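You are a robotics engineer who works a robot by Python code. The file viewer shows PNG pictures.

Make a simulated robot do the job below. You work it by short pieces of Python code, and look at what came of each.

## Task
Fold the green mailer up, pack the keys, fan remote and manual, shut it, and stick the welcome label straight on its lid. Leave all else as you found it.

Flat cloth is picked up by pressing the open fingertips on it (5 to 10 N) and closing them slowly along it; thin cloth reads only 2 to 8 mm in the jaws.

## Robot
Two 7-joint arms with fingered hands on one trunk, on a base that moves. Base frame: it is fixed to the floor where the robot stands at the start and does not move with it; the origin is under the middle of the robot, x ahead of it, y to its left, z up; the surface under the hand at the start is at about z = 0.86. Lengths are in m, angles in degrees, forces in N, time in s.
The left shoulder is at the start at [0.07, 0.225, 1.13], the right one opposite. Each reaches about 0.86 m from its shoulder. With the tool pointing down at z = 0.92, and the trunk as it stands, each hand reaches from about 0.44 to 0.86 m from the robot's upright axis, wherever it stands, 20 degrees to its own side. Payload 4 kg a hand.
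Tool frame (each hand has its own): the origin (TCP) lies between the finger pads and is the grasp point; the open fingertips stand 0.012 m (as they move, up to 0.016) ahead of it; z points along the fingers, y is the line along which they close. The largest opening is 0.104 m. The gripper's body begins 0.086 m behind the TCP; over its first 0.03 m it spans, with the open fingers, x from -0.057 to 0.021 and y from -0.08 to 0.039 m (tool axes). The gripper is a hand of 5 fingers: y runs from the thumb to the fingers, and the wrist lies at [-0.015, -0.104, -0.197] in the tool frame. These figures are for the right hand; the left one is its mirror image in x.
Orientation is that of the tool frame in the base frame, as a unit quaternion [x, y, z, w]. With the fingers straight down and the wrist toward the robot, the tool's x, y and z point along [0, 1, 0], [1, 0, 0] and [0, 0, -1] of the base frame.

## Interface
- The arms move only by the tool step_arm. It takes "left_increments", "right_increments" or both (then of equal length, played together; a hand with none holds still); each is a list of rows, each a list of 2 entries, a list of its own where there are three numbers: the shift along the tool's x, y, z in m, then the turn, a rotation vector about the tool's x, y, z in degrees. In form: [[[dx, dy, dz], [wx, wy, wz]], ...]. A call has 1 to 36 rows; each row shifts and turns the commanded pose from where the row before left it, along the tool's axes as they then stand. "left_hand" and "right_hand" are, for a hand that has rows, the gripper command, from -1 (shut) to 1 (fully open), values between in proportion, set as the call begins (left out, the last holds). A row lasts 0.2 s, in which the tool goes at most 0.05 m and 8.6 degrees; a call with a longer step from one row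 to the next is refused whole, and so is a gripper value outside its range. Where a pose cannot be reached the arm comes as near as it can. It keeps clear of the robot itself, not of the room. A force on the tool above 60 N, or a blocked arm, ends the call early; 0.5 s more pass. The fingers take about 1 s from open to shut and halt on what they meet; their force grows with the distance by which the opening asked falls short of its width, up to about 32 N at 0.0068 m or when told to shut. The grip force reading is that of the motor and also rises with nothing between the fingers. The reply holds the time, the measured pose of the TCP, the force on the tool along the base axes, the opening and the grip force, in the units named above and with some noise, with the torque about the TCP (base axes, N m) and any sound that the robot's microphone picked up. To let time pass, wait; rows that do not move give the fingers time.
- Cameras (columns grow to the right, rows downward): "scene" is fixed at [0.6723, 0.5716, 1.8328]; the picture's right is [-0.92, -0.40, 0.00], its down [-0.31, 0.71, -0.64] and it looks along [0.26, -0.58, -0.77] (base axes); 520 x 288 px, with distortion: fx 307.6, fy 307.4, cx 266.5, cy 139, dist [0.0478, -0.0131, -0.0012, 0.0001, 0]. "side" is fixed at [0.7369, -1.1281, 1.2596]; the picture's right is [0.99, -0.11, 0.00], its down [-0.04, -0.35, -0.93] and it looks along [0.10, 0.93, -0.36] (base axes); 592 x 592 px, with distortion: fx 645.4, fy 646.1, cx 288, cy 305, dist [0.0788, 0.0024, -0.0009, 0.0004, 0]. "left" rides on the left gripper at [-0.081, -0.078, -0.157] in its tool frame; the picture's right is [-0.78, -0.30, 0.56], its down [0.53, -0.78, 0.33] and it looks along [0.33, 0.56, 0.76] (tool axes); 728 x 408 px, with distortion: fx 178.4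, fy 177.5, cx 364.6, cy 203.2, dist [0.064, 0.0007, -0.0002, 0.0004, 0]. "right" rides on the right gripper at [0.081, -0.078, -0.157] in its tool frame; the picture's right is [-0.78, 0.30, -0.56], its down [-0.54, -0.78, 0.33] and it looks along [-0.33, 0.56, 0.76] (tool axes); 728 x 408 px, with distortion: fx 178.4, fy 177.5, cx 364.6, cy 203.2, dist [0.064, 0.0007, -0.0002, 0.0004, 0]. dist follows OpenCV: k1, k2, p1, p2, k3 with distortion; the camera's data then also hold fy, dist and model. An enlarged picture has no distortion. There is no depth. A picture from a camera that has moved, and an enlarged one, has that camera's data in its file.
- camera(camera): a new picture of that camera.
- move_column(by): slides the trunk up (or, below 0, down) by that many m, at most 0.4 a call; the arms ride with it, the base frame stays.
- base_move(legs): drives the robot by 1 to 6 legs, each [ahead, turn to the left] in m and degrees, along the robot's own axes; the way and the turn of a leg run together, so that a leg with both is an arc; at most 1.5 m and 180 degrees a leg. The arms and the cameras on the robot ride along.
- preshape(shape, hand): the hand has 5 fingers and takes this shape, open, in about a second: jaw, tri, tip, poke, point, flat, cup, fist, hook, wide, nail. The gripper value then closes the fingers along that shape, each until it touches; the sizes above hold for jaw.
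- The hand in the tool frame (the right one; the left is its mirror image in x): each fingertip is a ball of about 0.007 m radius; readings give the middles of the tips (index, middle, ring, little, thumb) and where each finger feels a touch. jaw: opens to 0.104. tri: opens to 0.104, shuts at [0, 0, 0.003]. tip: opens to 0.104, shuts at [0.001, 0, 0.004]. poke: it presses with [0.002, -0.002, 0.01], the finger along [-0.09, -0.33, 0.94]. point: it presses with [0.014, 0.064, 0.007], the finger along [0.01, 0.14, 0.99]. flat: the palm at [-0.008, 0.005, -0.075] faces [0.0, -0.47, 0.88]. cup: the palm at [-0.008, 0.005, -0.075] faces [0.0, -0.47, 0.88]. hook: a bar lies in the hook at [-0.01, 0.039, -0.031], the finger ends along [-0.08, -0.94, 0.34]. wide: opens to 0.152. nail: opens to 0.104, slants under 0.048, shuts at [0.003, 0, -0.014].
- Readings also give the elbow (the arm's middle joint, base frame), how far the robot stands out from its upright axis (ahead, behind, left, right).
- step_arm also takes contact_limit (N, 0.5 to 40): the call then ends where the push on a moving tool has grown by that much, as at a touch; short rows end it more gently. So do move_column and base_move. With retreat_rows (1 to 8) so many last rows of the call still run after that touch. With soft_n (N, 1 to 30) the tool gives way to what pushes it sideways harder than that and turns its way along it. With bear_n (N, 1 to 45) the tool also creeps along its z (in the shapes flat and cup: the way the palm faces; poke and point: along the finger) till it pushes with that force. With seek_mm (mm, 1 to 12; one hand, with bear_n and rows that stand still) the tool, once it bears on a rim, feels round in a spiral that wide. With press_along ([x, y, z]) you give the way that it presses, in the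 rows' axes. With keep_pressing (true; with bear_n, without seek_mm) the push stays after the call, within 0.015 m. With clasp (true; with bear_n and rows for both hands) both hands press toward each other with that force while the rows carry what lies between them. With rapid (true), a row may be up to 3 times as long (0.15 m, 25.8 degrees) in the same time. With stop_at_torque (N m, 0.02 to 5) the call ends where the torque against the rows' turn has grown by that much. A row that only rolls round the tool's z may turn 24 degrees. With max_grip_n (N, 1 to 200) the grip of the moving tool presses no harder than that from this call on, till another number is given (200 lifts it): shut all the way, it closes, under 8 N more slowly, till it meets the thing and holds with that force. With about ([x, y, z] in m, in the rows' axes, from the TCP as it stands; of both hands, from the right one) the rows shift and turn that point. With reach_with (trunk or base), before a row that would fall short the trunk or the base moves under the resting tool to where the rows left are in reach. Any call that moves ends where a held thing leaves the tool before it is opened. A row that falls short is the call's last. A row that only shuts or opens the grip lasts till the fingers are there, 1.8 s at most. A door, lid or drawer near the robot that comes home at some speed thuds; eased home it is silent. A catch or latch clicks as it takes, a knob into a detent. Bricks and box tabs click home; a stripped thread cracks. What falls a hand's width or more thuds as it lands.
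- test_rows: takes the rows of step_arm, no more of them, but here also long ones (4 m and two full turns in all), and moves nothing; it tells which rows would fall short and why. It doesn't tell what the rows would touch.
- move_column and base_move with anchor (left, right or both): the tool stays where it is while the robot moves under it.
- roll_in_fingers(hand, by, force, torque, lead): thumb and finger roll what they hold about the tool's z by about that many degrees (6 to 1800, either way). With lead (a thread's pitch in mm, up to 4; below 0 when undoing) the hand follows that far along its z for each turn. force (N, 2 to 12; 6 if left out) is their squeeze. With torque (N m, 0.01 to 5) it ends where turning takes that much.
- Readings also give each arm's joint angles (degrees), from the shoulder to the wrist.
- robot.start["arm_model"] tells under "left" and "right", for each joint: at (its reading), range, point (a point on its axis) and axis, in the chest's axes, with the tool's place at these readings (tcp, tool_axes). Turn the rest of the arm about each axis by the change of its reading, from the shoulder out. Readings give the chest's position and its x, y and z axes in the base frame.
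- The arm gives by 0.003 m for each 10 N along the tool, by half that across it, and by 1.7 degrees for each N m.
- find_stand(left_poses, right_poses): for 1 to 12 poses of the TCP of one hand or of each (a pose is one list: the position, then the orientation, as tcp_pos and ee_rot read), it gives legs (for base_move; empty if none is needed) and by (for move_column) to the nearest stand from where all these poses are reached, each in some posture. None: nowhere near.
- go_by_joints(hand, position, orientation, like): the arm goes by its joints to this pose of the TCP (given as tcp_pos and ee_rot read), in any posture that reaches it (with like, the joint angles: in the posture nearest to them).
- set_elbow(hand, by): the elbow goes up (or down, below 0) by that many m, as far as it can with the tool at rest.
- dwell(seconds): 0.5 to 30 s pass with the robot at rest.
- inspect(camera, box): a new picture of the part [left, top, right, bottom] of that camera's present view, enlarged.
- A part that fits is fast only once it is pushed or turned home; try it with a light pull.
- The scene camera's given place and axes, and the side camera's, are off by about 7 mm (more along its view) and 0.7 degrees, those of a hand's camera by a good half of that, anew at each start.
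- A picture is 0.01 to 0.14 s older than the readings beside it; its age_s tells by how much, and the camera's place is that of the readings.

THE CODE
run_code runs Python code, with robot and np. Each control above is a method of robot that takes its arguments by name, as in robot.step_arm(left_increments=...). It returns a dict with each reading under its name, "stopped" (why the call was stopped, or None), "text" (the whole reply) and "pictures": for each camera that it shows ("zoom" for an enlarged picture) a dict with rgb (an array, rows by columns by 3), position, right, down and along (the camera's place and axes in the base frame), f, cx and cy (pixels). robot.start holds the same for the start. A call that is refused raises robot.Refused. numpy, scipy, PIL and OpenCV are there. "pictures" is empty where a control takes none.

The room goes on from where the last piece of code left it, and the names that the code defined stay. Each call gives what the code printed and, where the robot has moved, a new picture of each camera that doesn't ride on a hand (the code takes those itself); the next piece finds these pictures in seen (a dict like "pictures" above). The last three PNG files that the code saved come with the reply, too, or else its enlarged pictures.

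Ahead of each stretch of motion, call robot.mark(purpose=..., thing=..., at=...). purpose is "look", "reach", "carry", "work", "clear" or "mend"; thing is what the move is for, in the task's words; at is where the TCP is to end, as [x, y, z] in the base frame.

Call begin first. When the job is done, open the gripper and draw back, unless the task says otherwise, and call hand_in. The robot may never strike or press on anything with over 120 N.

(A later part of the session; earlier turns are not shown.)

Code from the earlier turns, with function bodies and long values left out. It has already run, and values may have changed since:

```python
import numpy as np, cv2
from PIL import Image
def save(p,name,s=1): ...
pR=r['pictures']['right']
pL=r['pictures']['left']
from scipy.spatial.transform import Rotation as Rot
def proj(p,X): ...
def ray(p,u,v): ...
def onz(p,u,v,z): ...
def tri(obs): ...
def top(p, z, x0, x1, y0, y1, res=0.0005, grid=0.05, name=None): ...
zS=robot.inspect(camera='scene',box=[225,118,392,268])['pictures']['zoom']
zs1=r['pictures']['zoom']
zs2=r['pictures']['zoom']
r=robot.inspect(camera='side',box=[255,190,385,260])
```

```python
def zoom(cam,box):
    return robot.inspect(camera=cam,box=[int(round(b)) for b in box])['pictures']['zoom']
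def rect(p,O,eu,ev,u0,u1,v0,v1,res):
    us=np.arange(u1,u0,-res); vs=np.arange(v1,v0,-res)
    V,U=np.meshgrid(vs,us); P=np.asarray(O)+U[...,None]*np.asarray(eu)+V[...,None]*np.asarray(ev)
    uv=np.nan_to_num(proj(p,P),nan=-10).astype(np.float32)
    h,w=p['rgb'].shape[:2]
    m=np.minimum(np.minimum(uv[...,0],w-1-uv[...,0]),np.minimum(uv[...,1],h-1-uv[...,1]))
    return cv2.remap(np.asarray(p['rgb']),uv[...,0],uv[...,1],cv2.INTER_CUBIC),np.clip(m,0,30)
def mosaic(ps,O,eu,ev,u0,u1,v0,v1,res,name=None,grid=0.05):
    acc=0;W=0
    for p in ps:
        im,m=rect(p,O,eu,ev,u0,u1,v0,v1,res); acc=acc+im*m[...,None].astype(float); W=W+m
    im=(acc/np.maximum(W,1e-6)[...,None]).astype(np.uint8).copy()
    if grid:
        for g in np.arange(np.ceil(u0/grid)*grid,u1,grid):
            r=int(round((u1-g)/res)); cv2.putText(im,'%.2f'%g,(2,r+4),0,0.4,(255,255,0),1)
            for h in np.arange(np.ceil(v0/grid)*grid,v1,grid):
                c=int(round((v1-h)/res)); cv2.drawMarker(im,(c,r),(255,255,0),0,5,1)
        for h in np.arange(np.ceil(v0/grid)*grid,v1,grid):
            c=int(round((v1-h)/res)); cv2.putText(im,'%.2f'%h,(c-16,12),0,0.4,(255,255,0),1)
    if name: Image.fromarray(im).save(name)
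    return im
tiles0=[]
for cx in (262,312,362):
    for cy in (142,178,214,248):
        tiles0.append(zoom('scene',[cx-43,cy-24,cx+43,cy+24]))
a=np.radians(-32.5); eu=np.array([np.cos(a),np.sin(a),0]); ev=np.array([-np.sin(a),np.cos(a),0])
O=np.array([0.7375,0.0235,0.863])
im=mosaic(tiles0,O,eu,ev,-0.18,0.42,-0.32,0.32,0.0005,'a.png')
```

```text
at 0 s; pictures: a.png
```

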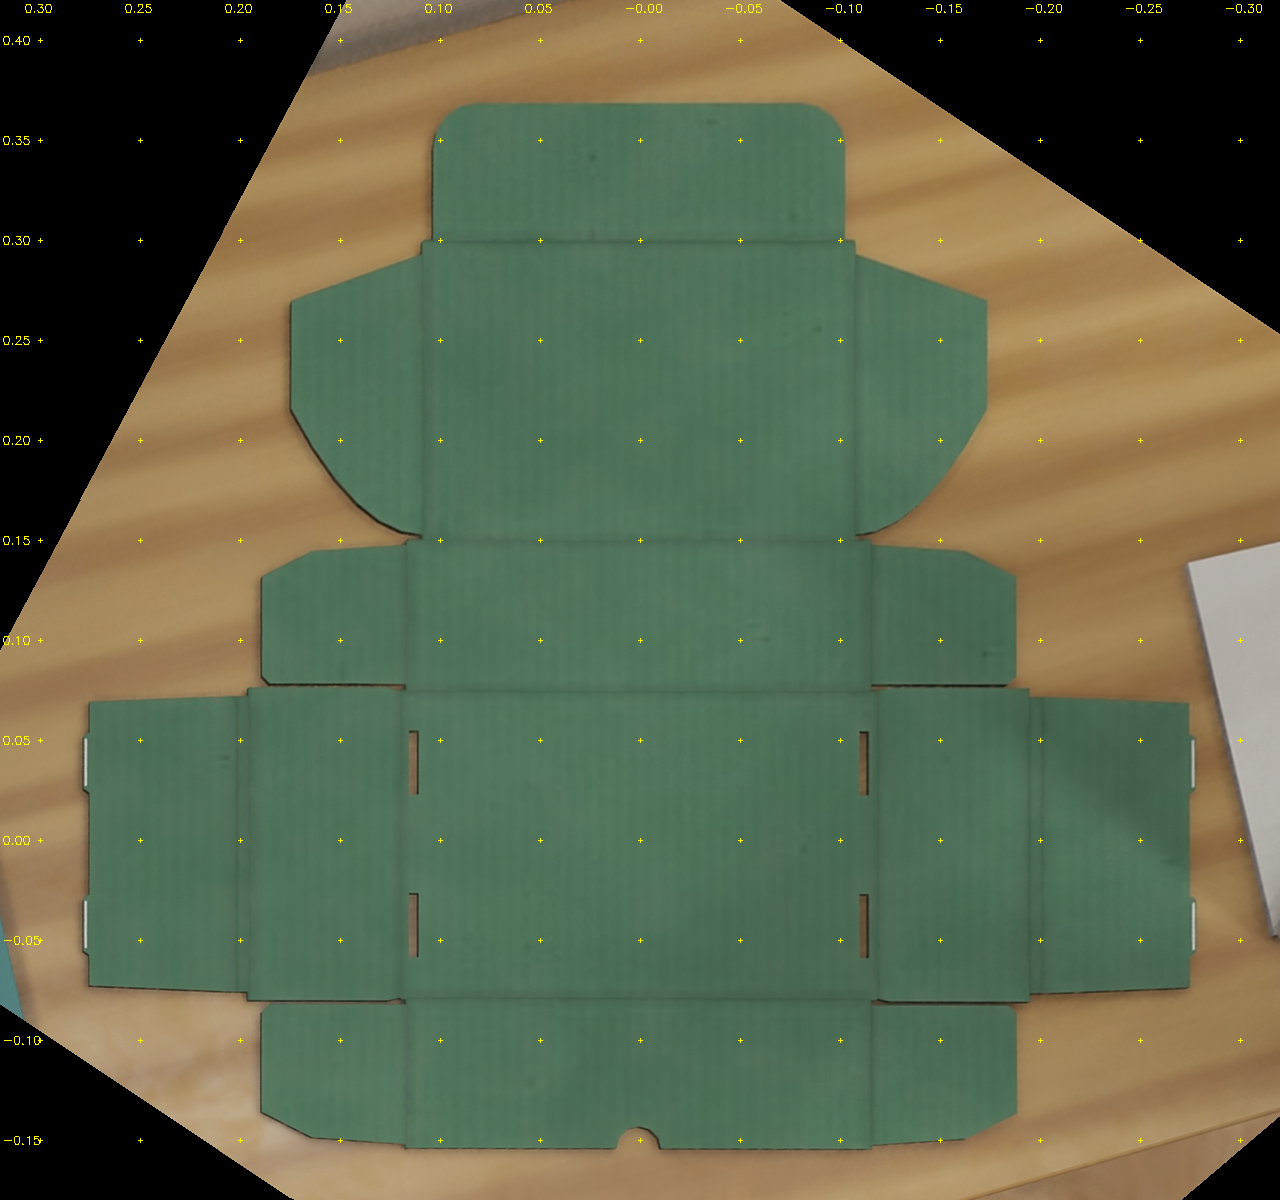

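```python
pS=robot.camera(camera='scene')['pictures']['scene']; pD=robot.camera(camera='side')['pictures']['side']
top(pS,0.86,0.1,1.35,-0.85,0.75,res=0.0013,grid=0.1,name='a.png')
top(pL,0.86,0.1,1.35,-0.7,0.9,res=0.0013,grid=0.1,name='b.png')
top(pD,0.86,0.1,1.35,-0.7,0.9,res=0.0013,grid=0.1,name='c.png')
for z in (0.15,0.25,0.35):
    print(z,[onz(pL,u/2,v/2,z) for u,v in [(1033,700),(1060,630),(1150,603),(1300,620),(1450,668)]])
    print(z,[onz(pR,u/2,v/2,z) for u,v in [(327,740),(300,680),(200,645),(100,655),(0,680)]])
```

```text
0.15 [array([0.1712, 0.2022, 0.15  ]), array([0.2556, 0.0882, 0.15  ]), array([ 0.2627, -0.0571,  0.15  ]), array([ 0.2071, -0.1872,  0.15  ]), array([ 0.14  , -0.2542,  0.15  ])]
0.15 [array([ 0.1898, -0.2023,  0.15  ]), array([ 0.2526, -0.1091,  0.15  ]), array([0.2731, 0.0333, 0.15  ]), array([0.2469, 0.1101, 0.15  ]), array([0.2126, 0.1598, 0.15  ])]
0.25 [array([0.1901, 0.1931, 0.25  ]), array([0.2665, 0.0897, 0.25  ]), array([ 0.273, -0.042,  0.25 ]), array([ 0.2226, -0.16  ,  0.25  ]), array([ 0.1618, -0.2207,  0.25  ])]
0.25 [array([ 0.2147, -0.2022,  0.25  ]), array([ 0.2718, -0.1176,  0.25  ]), array([0.2904, 0.0118, 0.25  ]), array([0.2667, 0.0816, 0.25  ]), array([0.2355, 0.1267, 0.25  ])]
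0.35 [array([0.2089, 0.184 , 0.35  ]), array([0.2775, 0.0913, 0.35  ]), array([ 0.2833, -0.0269,  0.35  ]), array([ 0.2381, -0.1327,  0.35  ]), array([ 0.1835, -0.1872,  0.35  ])]
0.35 [array([ 0.2397, -0.2022,  0.35  ]), array([ 0.2911, -0.1261,  0.35  ]), array([ 0.3078, -0.0097,  0.35  ]), array([0.2865, 0.053 , 0.35  ]), array([0.2584, 0.0936, 0.35  ])]
at 0 s; pictures: a.png, b.png, c.png
```

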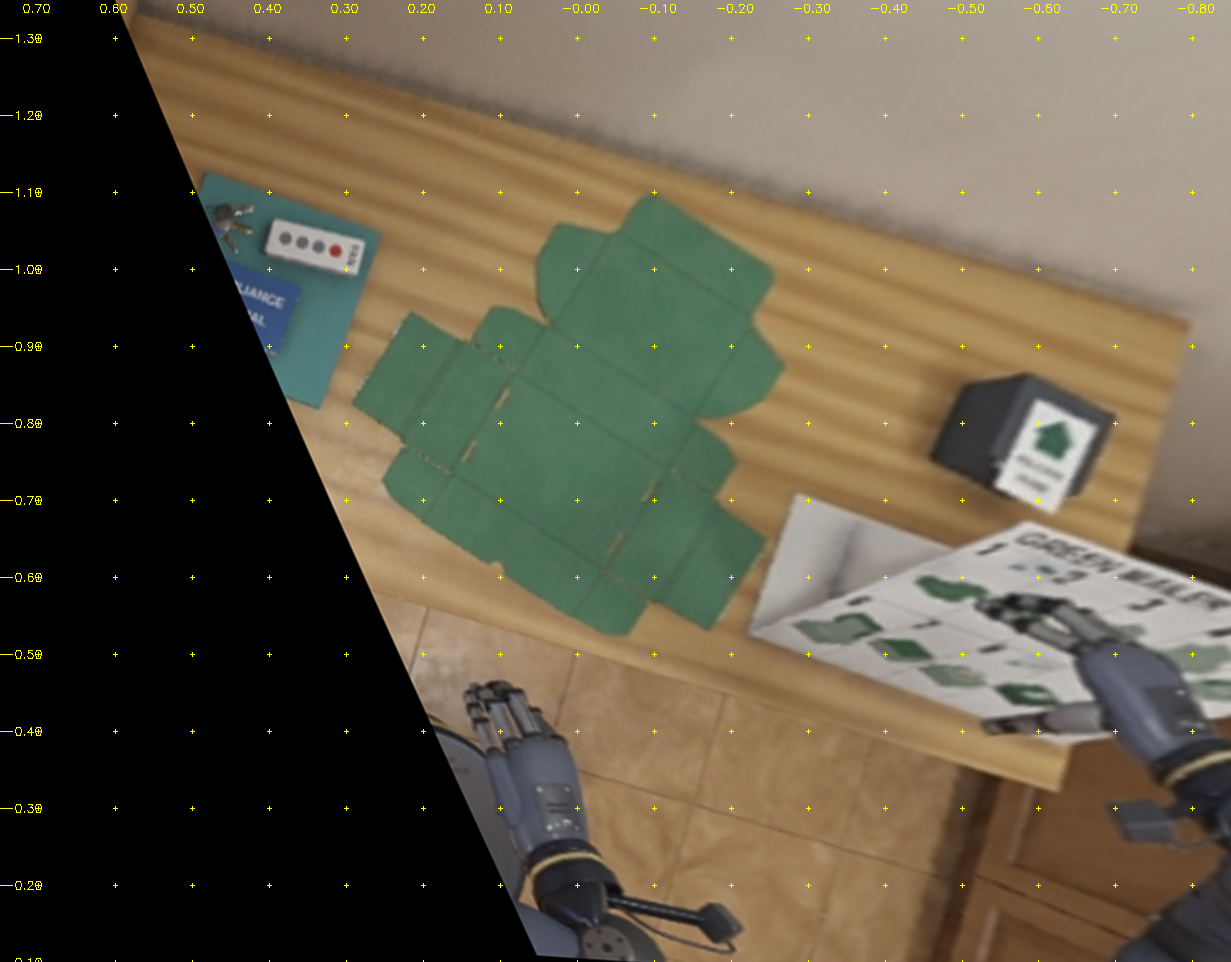

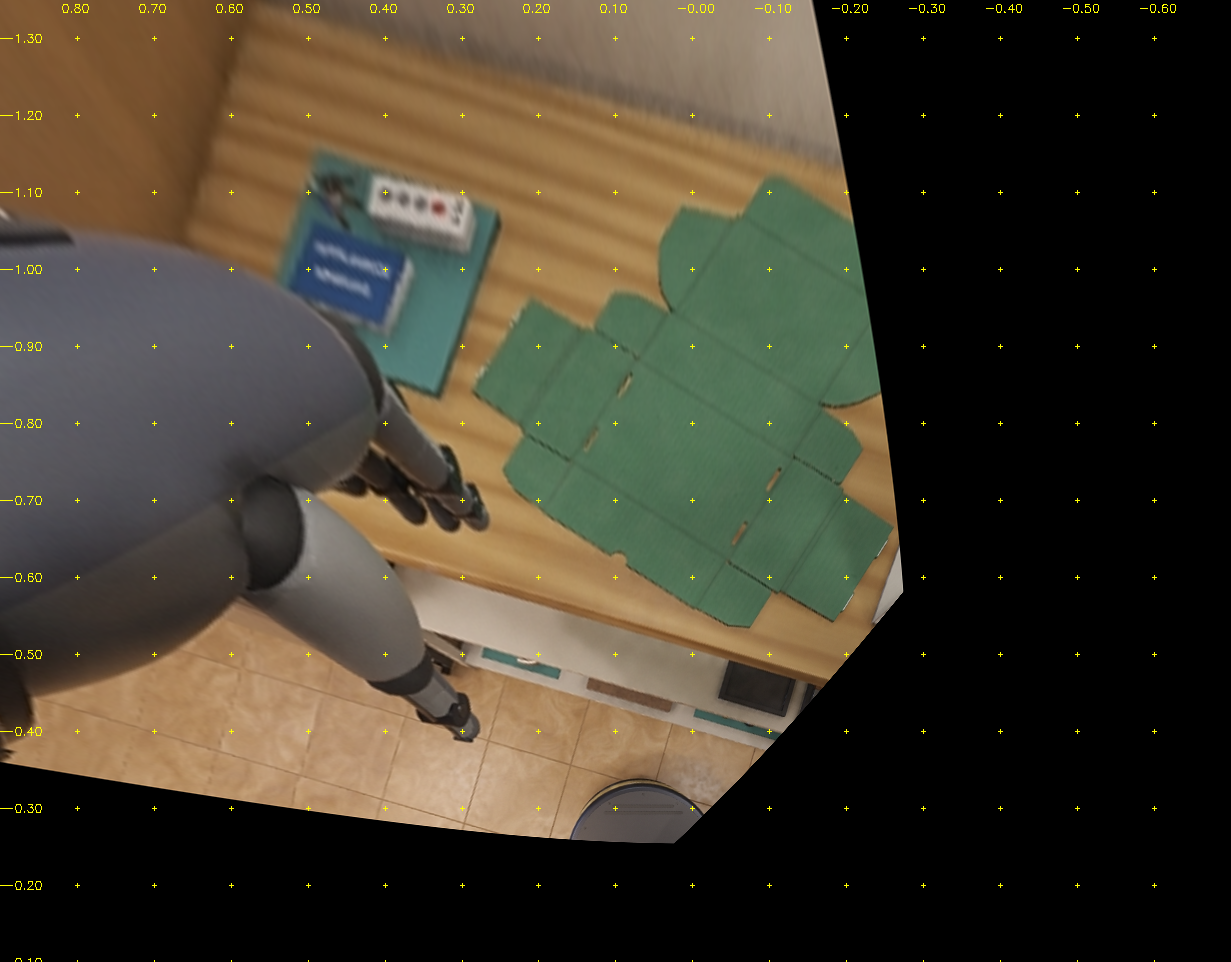

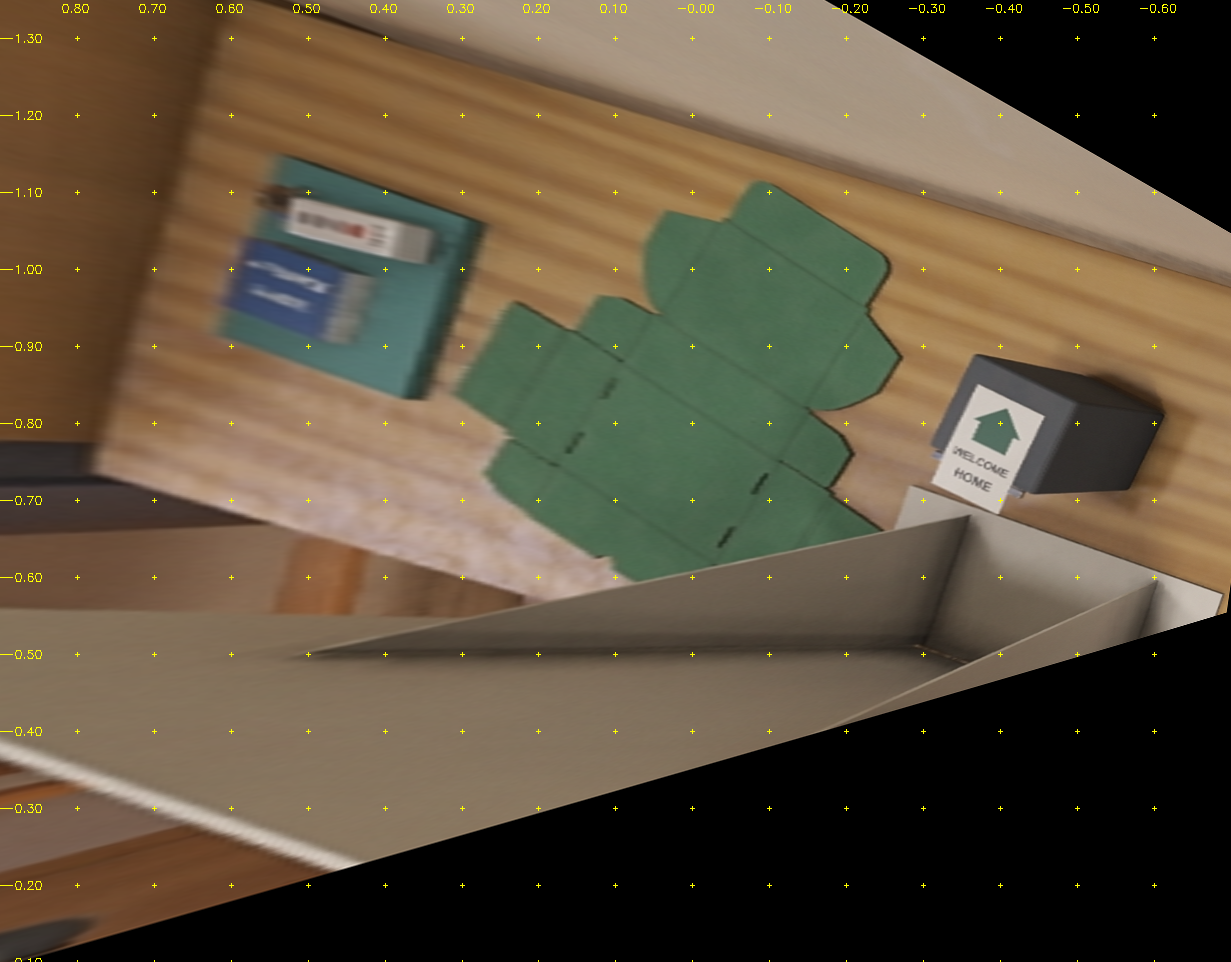

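```python
save(zoom('side',[0,40,140,220]),'a.png',2)
save(zoom('scene',[380,215,500,288]),'b.png',2)
save(zoom('left',[270,165,410,325]),'c.png',2)
```

```text
at 0 s; pictures: a.png, b.png, c.png
```

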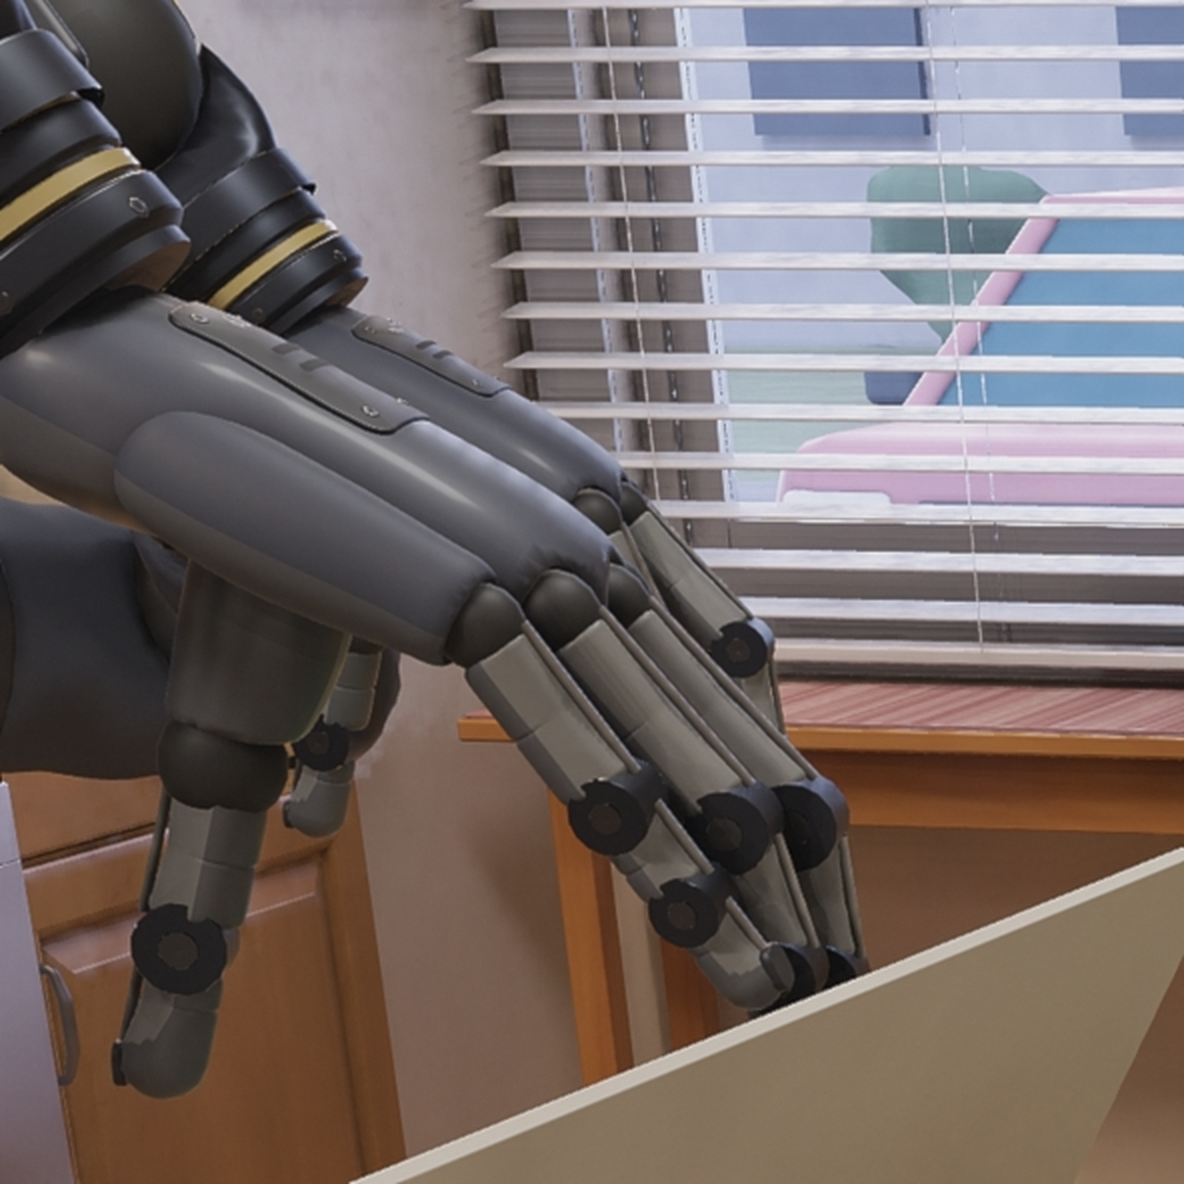

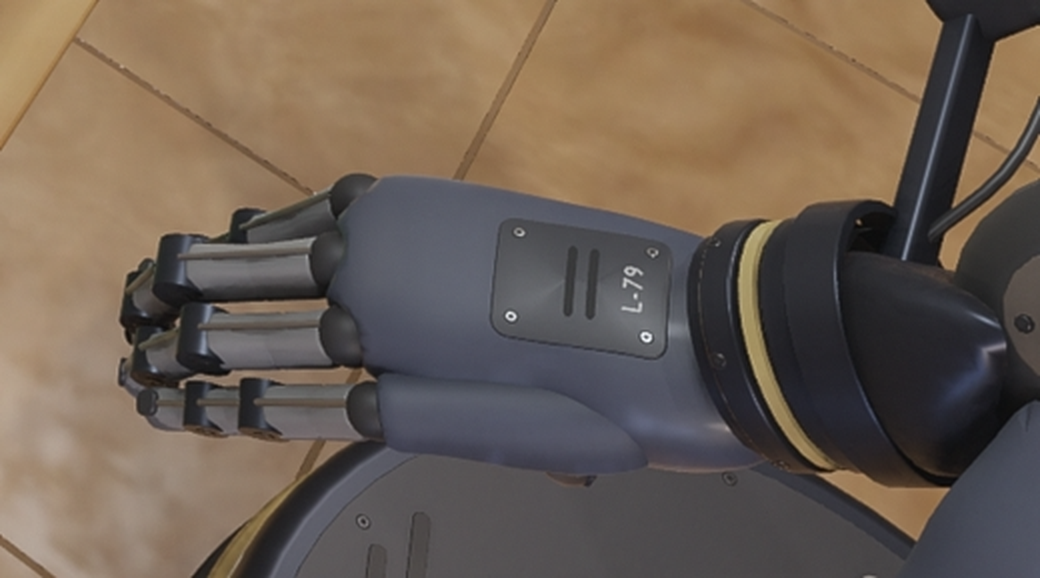

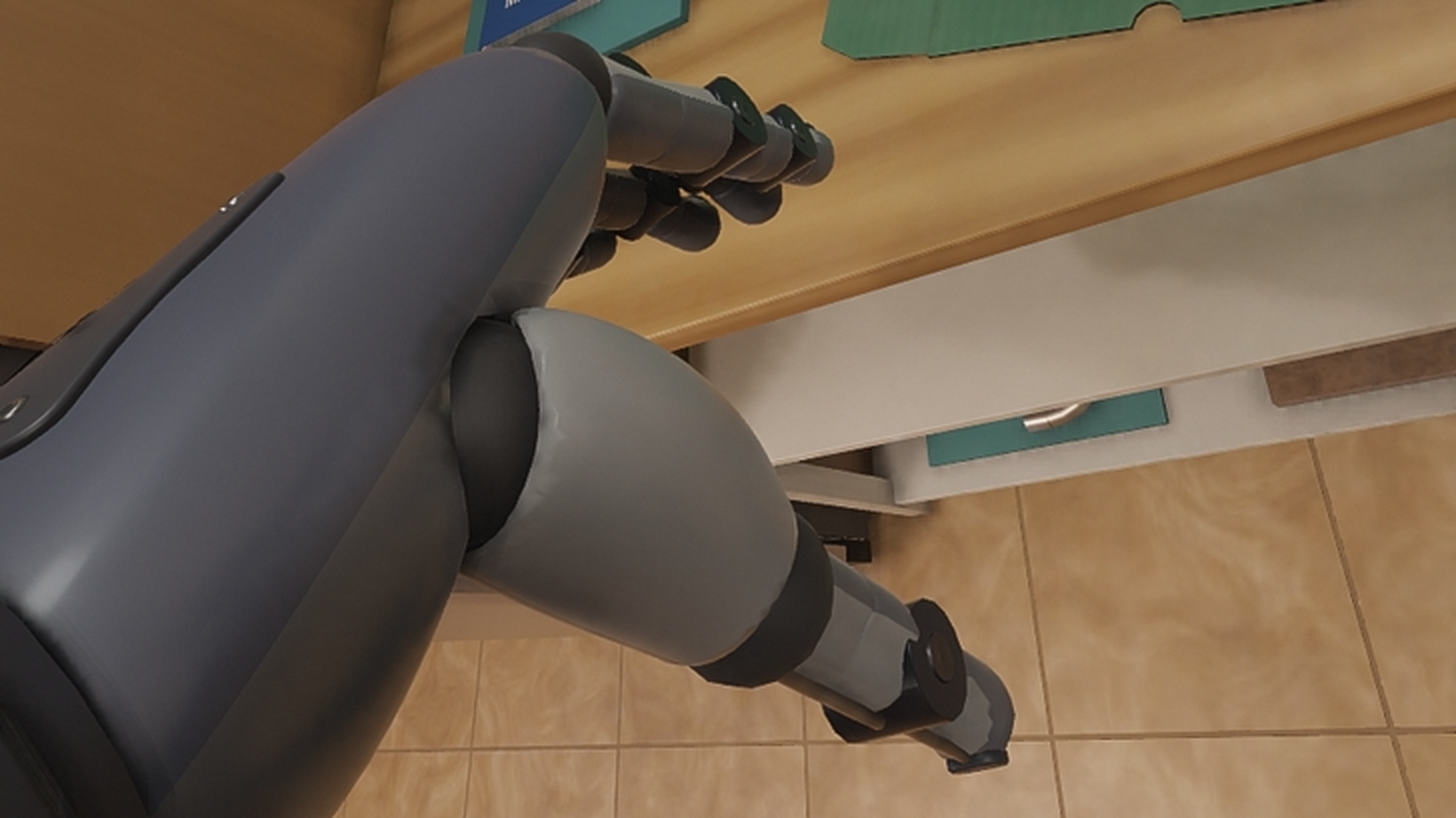

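```python
S0=robot.start
AM=S0['arm_model']
def fk(h,q):
    m=AM[h]; R=np.eye(3); t=np.zeros(3); pts=[];axs=[]
    for i in range(7):
        a=np.array(m['axis'][i]); a=a/np.linalg.norm(a); p=np.array(m['point'][i])
        pts.append(R@p+t); axs.append(R@a)
        th=np.radians(q[i]-m['at'][i]); K=np.array([[0,-a[2],a[1]],[a[2],0,-a[0]],[-a[1],a[0],0]])
        Ri=np.eye(3)+np.sin(th)*K+(1-np.cos(th))*K@K
        t=R@(p-Ri@p)+t; R=R@Ri
    T=np.array(m['tool_axes']).T
    return R@np.array(m['tcp'])+t, R@T, np.array(pts), np.array(axs)
def pose(st,h): return np.array(st[h+'_tcp_pos']), Rot.from_quat(st[h+'_ee_rot']).as_matrix()
zh=zoom('side',[0,40,140,220]); zh2=zoom('scene',[385,55,475,125]); save(zh2,'a.png',2)
P,R=pose(S0,'right')
def ontool(p,u,v,x,P,R):
    o=R.T@(np.array(p['position'])-P); d=R.T@ray(p,u,v); return o+d*(x-o[0])/d[0]
for n,(u,v,x) in dict(thtip=(167,1052,0),thIP=(178,948,-0.008),thMCP=(222,762,0),thbase=(270,580,0),ltip=(745,975,-0.043),lDIP=(683,912,-0.05),lPIP=(604,817,-0.05),lMCP=(487,622,-0.045),rPIP=(733,828,-0.035),rMCP=(562,605,-0.028),mPIP=(800,822,-0.018),mMCP=(610,598,-0.011),palmlo=(180,555,-0.045),palmlo2=(445,660,-0.045),back=(420,415,-0.015),back2=(165,292,-0.015),wristlo=(0,465,-0.03)).items():
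    print(n,ontool(zh,u/2,v/2,x,P,R))
print(S0['right_fingertips'])
```

```text
thtip [ 0.     -0.0615 -0.0004]
thIP [-0.008  -0.0542 -0.0214]
thMCP [ 0.     -0.0438 -0.0542]
thbase [ 0.     -0.0307 -0.0868]
ltip [-0.043   0.0543 -0.0207]
lDIP [-0.05    0.0459 -0.0335]
lPIP [-0.05    0.034  -0.0504]
lMCP [-0.045   0.0169 -0.0837]
rPIP [-0.035   0.0534 -0.0458]
rMCP [-0.028   0.0265 -0.0846]
mPIP [-0.018   0.0626 -0.0441]
mMCP [-0.011   0.0316 -0.084 ]
palmlo [-0.045  -0.033  -0.0955]
palmlo2 [-0.045   0.009  -0.0773]
back [-0.015   0.003  -0.1164]
back2 [-0.015  -0.0377 -0.1374]
wristlo [-0.03   -0.0653 -0.1096]
[[0.0056, 0.0581, 0.0032], [-0.0116, 0.0586, 0.0037], [-0.0278, 0.0595, 0.0], [-0.0428, 0.0577, -0.0194], [0.0002, -0.0588, 0.0016]]
at 0 s; pictures: a.png
```

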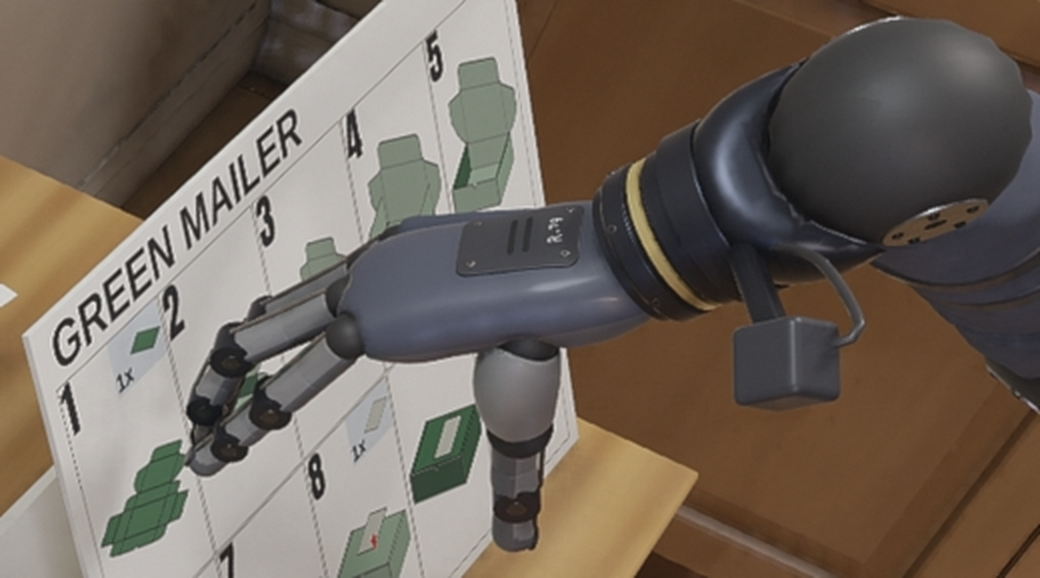

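```python
R0=np.array([[0,1,0],[1,0,0],[0,0,-1.]]).T
def Rz(d): return Rot.from_euler('z',d,degrees=True).as_matrix()
def Ry(d): return Rot.from_euler('y',d,degrees=True).as_matrix()
def Rx(d): return Rot.from_euler('x',d,degrees=True).as_matrix()
def ori(yaw=0,pitch=0,roll=0):
    # pitch>0: fingers tilt toward the tool's y (hand flatter); roll>0: fingers tilt to the left
    return Rz(yaw)@Ry(-pitch)@Rx(roll)@R0
LIM={h:np.array(AM[h]['range']) for h in ('left','right')}
def ik(h,p,R,q0,it=60,center=0.0):
    q=np.array(q0,float); lo,hi=LIM[h].T
    for k in range(it):
        t,T,pts,axs=fk(h,q)
        e=np.r_[p-t,0.3*Rot.from_matrix(R@T.T).as_rotvec()]
        J=np.vstack([np.cross(axs,t-pts).T,0.3*axs.T])
        w=np.ones(7)
        for _ in range(3):
            Jw=J*w; Ji=Jw.T@np.linalg.inv(Jw@Jw.T+1e-4*np.eye(6)); dq=w*(Ji@e)
            if center:
                m=np.minimum(q-lo,hi-q); g=np.where(q-lo<hi-q,1,-1)*np.clip(30-m,0,30)/30*center
                dq=dq+w*(g-Ji@(Jw@g))
            dq=np.degrees(dq); dq*=min(1,15/max(1e-9,abs(dq).max()))
            bad=((q+dq<lo)|(q+dq>hi))&(w>0)&(np.minimum(q-lo,hi-q)<0.01)
            if not bad.any(): break
            w[bad]=0
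        q=np.clip(q+dq,lo,hi)
        if np.linalg.norm(e)<2e-4 and (not center or k>15): break
    t,T,pts,axs=fk(h,q)
    return q,np.linalg.norm(np.r_[p-t,0.3*Rot.from_matrix(R@T.T).as_rotvec()]),np.minimum(q-lo,hi-q).min(),pts[3]
seeds={'left':[AM['left']['at'],[40,30,-30,100,-90,90,-140],[40,30,-30,100,90,-80,40]],'right':[AM['right']['at'],[40,30,-30,100,70,-90,40]]}
tests=[('hold side','left',(0,0.06,0.015),(-90,0,0)),('hold45','left',(0,0.03,0.015),(-45,0,0)),('front nail','right',(-0.14,-0.03,0.005),(0,0,0)),('front over','right',(0,-0.03,0.06),(0,0,0)),
 ('far','right',(0.35,-0.05,0.005),(0,0,0)),('side nail','left',(0,0.26,0.005),(-90,0,0)),('side pinch','left',(0,0.115,0.03),(-90,0,0)),('side hi','left',(0,0.1,0.15),(-90,0,0)),('R side pinch','right',(0,-0.115,0.03),(90,0,0)),('ctr','right',(0,0,0.03),(0,0,0))]
for d in (0.42,0.48,0.55):
  for zt in (1.13,1.25,1.37):
    out=[]
    for n,h,p,o in tests:
        q,e,m,el=ik(h,np.array([d+p[0],p[1],0.86+p[2]-zt]),ori(*o),AM[h]['at'],center=0.1)
        out.append('%s:%s'%(n,'%d'%m if e<2e-3 else 'X%.3f'%e))
    print(d,zt,' | '.join(out))
for n,h,p,o in tests:
    q,e,m,el=ik(h,np.array([0.48+p[0],p[1],0.86+p[2]-1.25]),ori(*o),AM[h]['at'],center=0.1); print(n,q.round(0),el)
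```

```text
0.42 1.13 hold side:28 | hold45:15 | front nail:X0.014 | front over:12 | far:24 | side nail:33 | side pinch:26 | side hi:25 | R side pinch:X0.069 | ctr:13
0.42 1.25 hold side:36 | hold45:24 | front nail:7 | front over:11 | far:X0.003 | side nail:41 | side pinch:33 | side hi:26 | R side pinch:X0.042 | ctr:9
0.42 1.37 hold side:52 | hold45:40 | front nail:0 | front over:3 | far:X0.068 | side nail:58 | side pinch:48 | side hi:34 | R side pinch:X0.010 | ctr:4
0.48 1.13 hold side:37 | hold45:26 | front nail:3 | front over:16 | far:X0.041 | side nail:31 | side pinch:33 | side hi:24 | R side pinch:X0.091 | ctr:18
0.48 1.25 hold side:49 | hold45:35 | front nail:6 | front over:12 | far:X0.072 | side nail:43 | side pinch:46 | side hi:34 | R side pinch:X0.066 | ctr:10
0.48 1.37 hold side:52 | hold45:51 | front nail:0 | front over:4 | far:X0.131 | side nail:52 | side pinch:59 | side hi:47 | R side pinch:X0.018 | ctr:6
0.55 1.13 hold side:35 | hold45:42 | front nail:13 | front over:22 | far:X0.098 | side nail:27 | side pinch:31 | side hi:23 | R side pinch:X0.117 | ctr:24
0.55 1.25 hold side:47 | hold45:50 | front nail:5 | front over:15 | far:X0.145 | side nail:37 | side pinch:43 | side hi:32 | R side pinch:X0.052 | ctr:13
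0.55 1.37 hold side:42 | hold45:47 | front nail:1 | front over:5 | far:X0.201 | side nail:45 | side pinch:49 | side hi:44 | R side pinch:X0.026 | ctr:6
hold side [ 48.  34. -63.  94.  81. -65. -44.] [ 0.2868  0.3951 -0.1824]
hold45 [ 46.  34. -69. 109.  39. -61.  25.] [ 0.2784  0.3922 -0.1944]
front nail [  72.   18. -118.  130. -157.   96.  -58.] [ 0.3707 -0.3124 -0.1053]
front over [  65.   26.  -89.  115. -151.   89.  -92.] [ 0.3466 -0.3543 -0.1262]
far [  71.  -12.  -82.    2. -121.   37. -154.] [ 0.3704 -0.1342 -0.1033]
side nail [ 38.  53. -48.  89.  97. -72. -72.] [ 0.2086  0.4809 -0.1566]
side pinch [ 46.  41. -57.  97.  86. -68. -49.] [ 0.2649  0.428  -0.1732]
side hi [ 55.  39. -50. 104.  89. -81. -37.] [ 0.2952  0.4207 -0.142 ]
R side pinch [ 106.   30. -147.  110. -114.    2. -172.] [ 0.3535 -0.3817  0.0652]
ctr [  65.   21.  -93.  109. -153.   87.  -88.] [ 0.3545 -0.3238 -0.1358]
at 0 s; pictures: none, as the robot has not moved
```

```python
from scipy.optimize import least_squares
from scipy.ndimage import map_coordinates, gaussian_filter
TH=0.003
def mir(P,su=1,sv=1): return [(a*su,b*sv) for a,b in P]
ear=[(0.0795,0.1165),(0.0795,0.185),(0.0835,0.1888),(0.1335,0.1888),(0.1465,0.1635),(0.1495,0.1165)]
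dust=[(0.155,0.1083),(0.157,0.120),(0.1625,0.1315),(0.172,0.1435),(0.185,0.1545),(0.200,0.164),(0.218,0.1743),(0.2725,0.1743),(0.295,0.1083)]
arc=[(0.351+0.02*np.sin(t),0.083+0.02*np.cos(t)) for t in np.linspace(0,np.pi/2,5)]
# name: parent, hinge point(u,v), outward direction(u,v), polygon
PAN={'floor':(None,None,None,[(-0.0768,-0.119),(0.0768,-0.119),(0.0768,0.119),(-0.0768,0.119)]),
'front':('floor',(-0.0768,0),(-1,0),[(-0.0768,0.1165),(-0.152,0.1165),(-0.152,0.011),(-0.1445,0.008),(-0.1415,0),(-0.1445,-0.008),(-0.152,-0.011),(-0.152,-0.1165),(-0.0768,-0.1165)]),
'back':('floor',(0.0768,0),(1,0),[(0.0768,0.1165),(0.152,0.1165),(0.152,-0.1165),(0.0768,-0.1165)]),
'lid':('back',(0.152,0),(1,0),[(0.152,0.1083),(0.302,0.1083),(0.302,-0.1083),(0.152,-0.1083)]),
'tuck':('lid',(0.302,0),(1,0),[(0.302,0.103)]+arc+mir(arc,1,-1)[::-1]+[(0.302,-0.103)])}
for s,sv in (('L',1),('R',-1)):
    PAN['fe'+s]=('front',(0,0.1165*sv),(0,sv),mir(ear,-1,sv))
    PAN['be'+s]=('back',(0,0.1165*sv),(0,sv),mir(ear,1,sv))
    PAN['du'+s]=('lid',(0,0.1083*sv),(0,sv),mir(dust,1,sv))
    PAN['out'+s]=('floor',(0,0.119*sv),(0,sv),mir([(0.078,0.119),(0.078,0.1955),(-0.078,0.1955),(-0.078,0.119)],1,sv))
    PAN['sp'+s]=('out'+s,(0,0.1955*sv),(0,sv),mir([(0.074,0.1955),(0.074,0.2015),(-0.074,0.2015),(-0.074,0.1955)],1,sv))
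    PAN['in'+s]=('sp'+s,(0,0.2015*sv),(0,sv),mir([(0.074,0.2015),(0.0712,0.275),(-0.0712,0.275),(-0.074,0.2015)],1,sv))
def panT(ang):
    T={'floor':(np.eye(3),np.zeros(3))}
    for n,(par,hp,d,poly) in PAN.items():
        if par is None: continue
        ax=np.cross([d[0],d[1],0],[0,0,1.]); Ri=Rot.from_rotvec(ax*np.radians(ang.get(n,0))).as_matrix()
        p=np.array([hp[0],hp[1],TH/2]); Rp,tp=T[par]; T[n]=(Rp@Ri,Rp@(p-Ri@p)+tp)
    return T
def b2w(B,X):
    return np.asarray(X,float)@Rz(B[3]).T+np.asarray(B[:3])
def w2b(B,X):
    return (np.asarray(X,float)-np.asarray(B[:3]))@Rz(B[3])
def ppt(ang,n,u,v,w=TH/2,T=None):
    R,t=(T or panT(ang))[n]; return R@np.array([u,v,w])+t
def polys(ang,w=TH/2):
    T=panT(ang); return {n:np.array([[a,b,w] for a,b in PAN[n][3]])@T[n][0].T+T[n][1] for n in PAN}
# outline edges of flat blank (free edges) with outward normals
edges=[]
for sv in (1,-1):
    E=[((-0.152,0.015),(-0.152,0.112),(-1,0)),((0.371,0),(0.371,0.08),(1,0)),((0.306,0.103),(0.348,0.103),(0,1)),((0.222,0.1743),(0.269,0.1743),(0,1))]
    for su in (1,-1):
        E+=[((0.087*su,0.1888),(0.13*su,0.1888),(0,1)),((0.0738*su,0.205),(0.0714*su,0.27),(su,0)),((0.003*su,0.275),(0.022*su,0.275),(0,1)),((0.059*su,0.275),(0.068*su,0.275),(0,1))]
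    for a,b,n in E:
        L=np.hypot(a[0]-b[0],a[1]-b[1])
        for t in np.linspace(0,1,max(2,int(L/0.012))):
            edges.append((a[0]+(b[0]-a[0])*t,(a[1]+(b[1]-a[1])*t)*sv,n[0],n[1]*sv))
edges=np.array(edges)
def green(rgb):
    f=np.asarray(rgb).astype(float); return f[...,1]-f[...,0]
CAL={c:np.zeros(6) for c in ('scene','side','left','right')}
def cal(p,cam,x=None):
    x=CAL[cam] if x is None else x
    M=np.array([p['right'],p['down'],p['along']],float).T
    U,_,Vt=np.linalg.svd(M); M=U@Vt
    q=dict(p); q['position']=np.array(p['position'])+M@x[:3]; M2=M@Rot.from_rotvec(np.radians(x[3:])).as_matrix()
    q['right'],q['down'],q['along']=M2.T; return q
def find_edges(p,cam,B,rng=0.012,sc=1):
    pc=cal(p,cam); g=gaussian_filter(green(p['rgb']),0.6); h,w=g.shape; out=[]
    s=np.linspace(-rng,rng,97)
    for i,(u,v,nu,nv) in enumerate(edges):
        X=b2w(B,np.c_[u*sc+nu*s,v*sc+nv*s,np.full_like(s,TH)]); uv=proj(pc,X)
        if not np.isfinite(uv).all() or uv.min()<2 or uv[:,0].max()>w-3 or uv[:,1].max()>h-3: continue
        a=map_coordinates(g,[uv[:,1],uv[:,0]],order=1)
        gi=a[:10].mean(); go=a[-10:].mean()
        if gi<18 or go>-15: continue
        # skip edges whose dark cut face is turned to the camera
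        nw=Rz(B[3])@[nu,nv,0]; face=nw@(pc['position']-X[48])/abs(pc['position'][2]-X[48][2])
        thr=(gi+go)/2 if face<0.15 else gi*0.5
        k=np.argmax(a<thr); t=(a[k-1]-thr)/(a[k-1]-a[k]); out.append((i,uv[k-1]*(1-t)+uv[k]*t))
    return out
views=[('scene',t) for t in tiles0]+[('side',zs1),('side',zs2)]
for cam,bs in (('left',[[330,60,520,190],[470,0,670,170],[370,0,540,90]]),('right',[[100,130,330,240],[0,0,220,130],[200,0,380,170]])):
    for b in bs: views.append((cam,zoom(cam,b)))
Binit={'scene':[0.7357,0.0253,0.86,-32.5],'side':[0.745,0.03,0.86,-32.5],'left':[0.752,0.015,0.86,-32.5],'right':[0.748,0.015,0.86,-32.5]}
EOBS=[]
for cam,p in views:
    o=find_edges(p,cam,Binit[cam],rng=0.016); print(cam,len(o),end='; ')
    EOBS.append((cam,{k:v for k,v in p.items() if k!='rgb'},o))
PL,RL=pose(S0,'left'); PR,RR=pose(S0,'right')
def tipw(st,h,i): P,R=pose(st,h); return P+R@np.array(st[h+'_fingertips'][i])
zl=zoom('left',[270,165,410,325]); zr=zoom('right',[270,165,410,325])
def mark(p,pts,name,s=2,cam=None):
    im=cv2.resize(np.asarray(p['rgb']),None,fx=s,fy=s,interpolation=cv2.INTER_CUBIC)
    for X in pts:
        uv=proj(p if cam is None else cal(p,cam),X); r=0.007/((X-p['position'])@p['along'])*p['f']
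        if np.isfinite(uv).all(): cv2.circle(im,(int((uv[0]+.5)*s),int((uv[1]+.5)*s)),int(r*s),(255,0,0),1)
    Image.fromarray(im).save(name)
mark(zl,[tipw(S0,'left',i) for i in range(5)],'a.png'); mark(zr,[tipw(S0,'right',i) for i in range(5)],'b.png'); mark(zh2,[tipw(S0,'right',i) for i in range(5)],'c.png')
```

```text
scene 18; scene 4; scene 10; scene 15; scene 14; scene 2; scene 2; scene 15; scene 11; scene 15; scene 10; scene 8; side 28; side 37; left 42; left 38; left 14; right 24; right 17; right 30;
at 0 s; pictures: a.png, b.png, c.png
```

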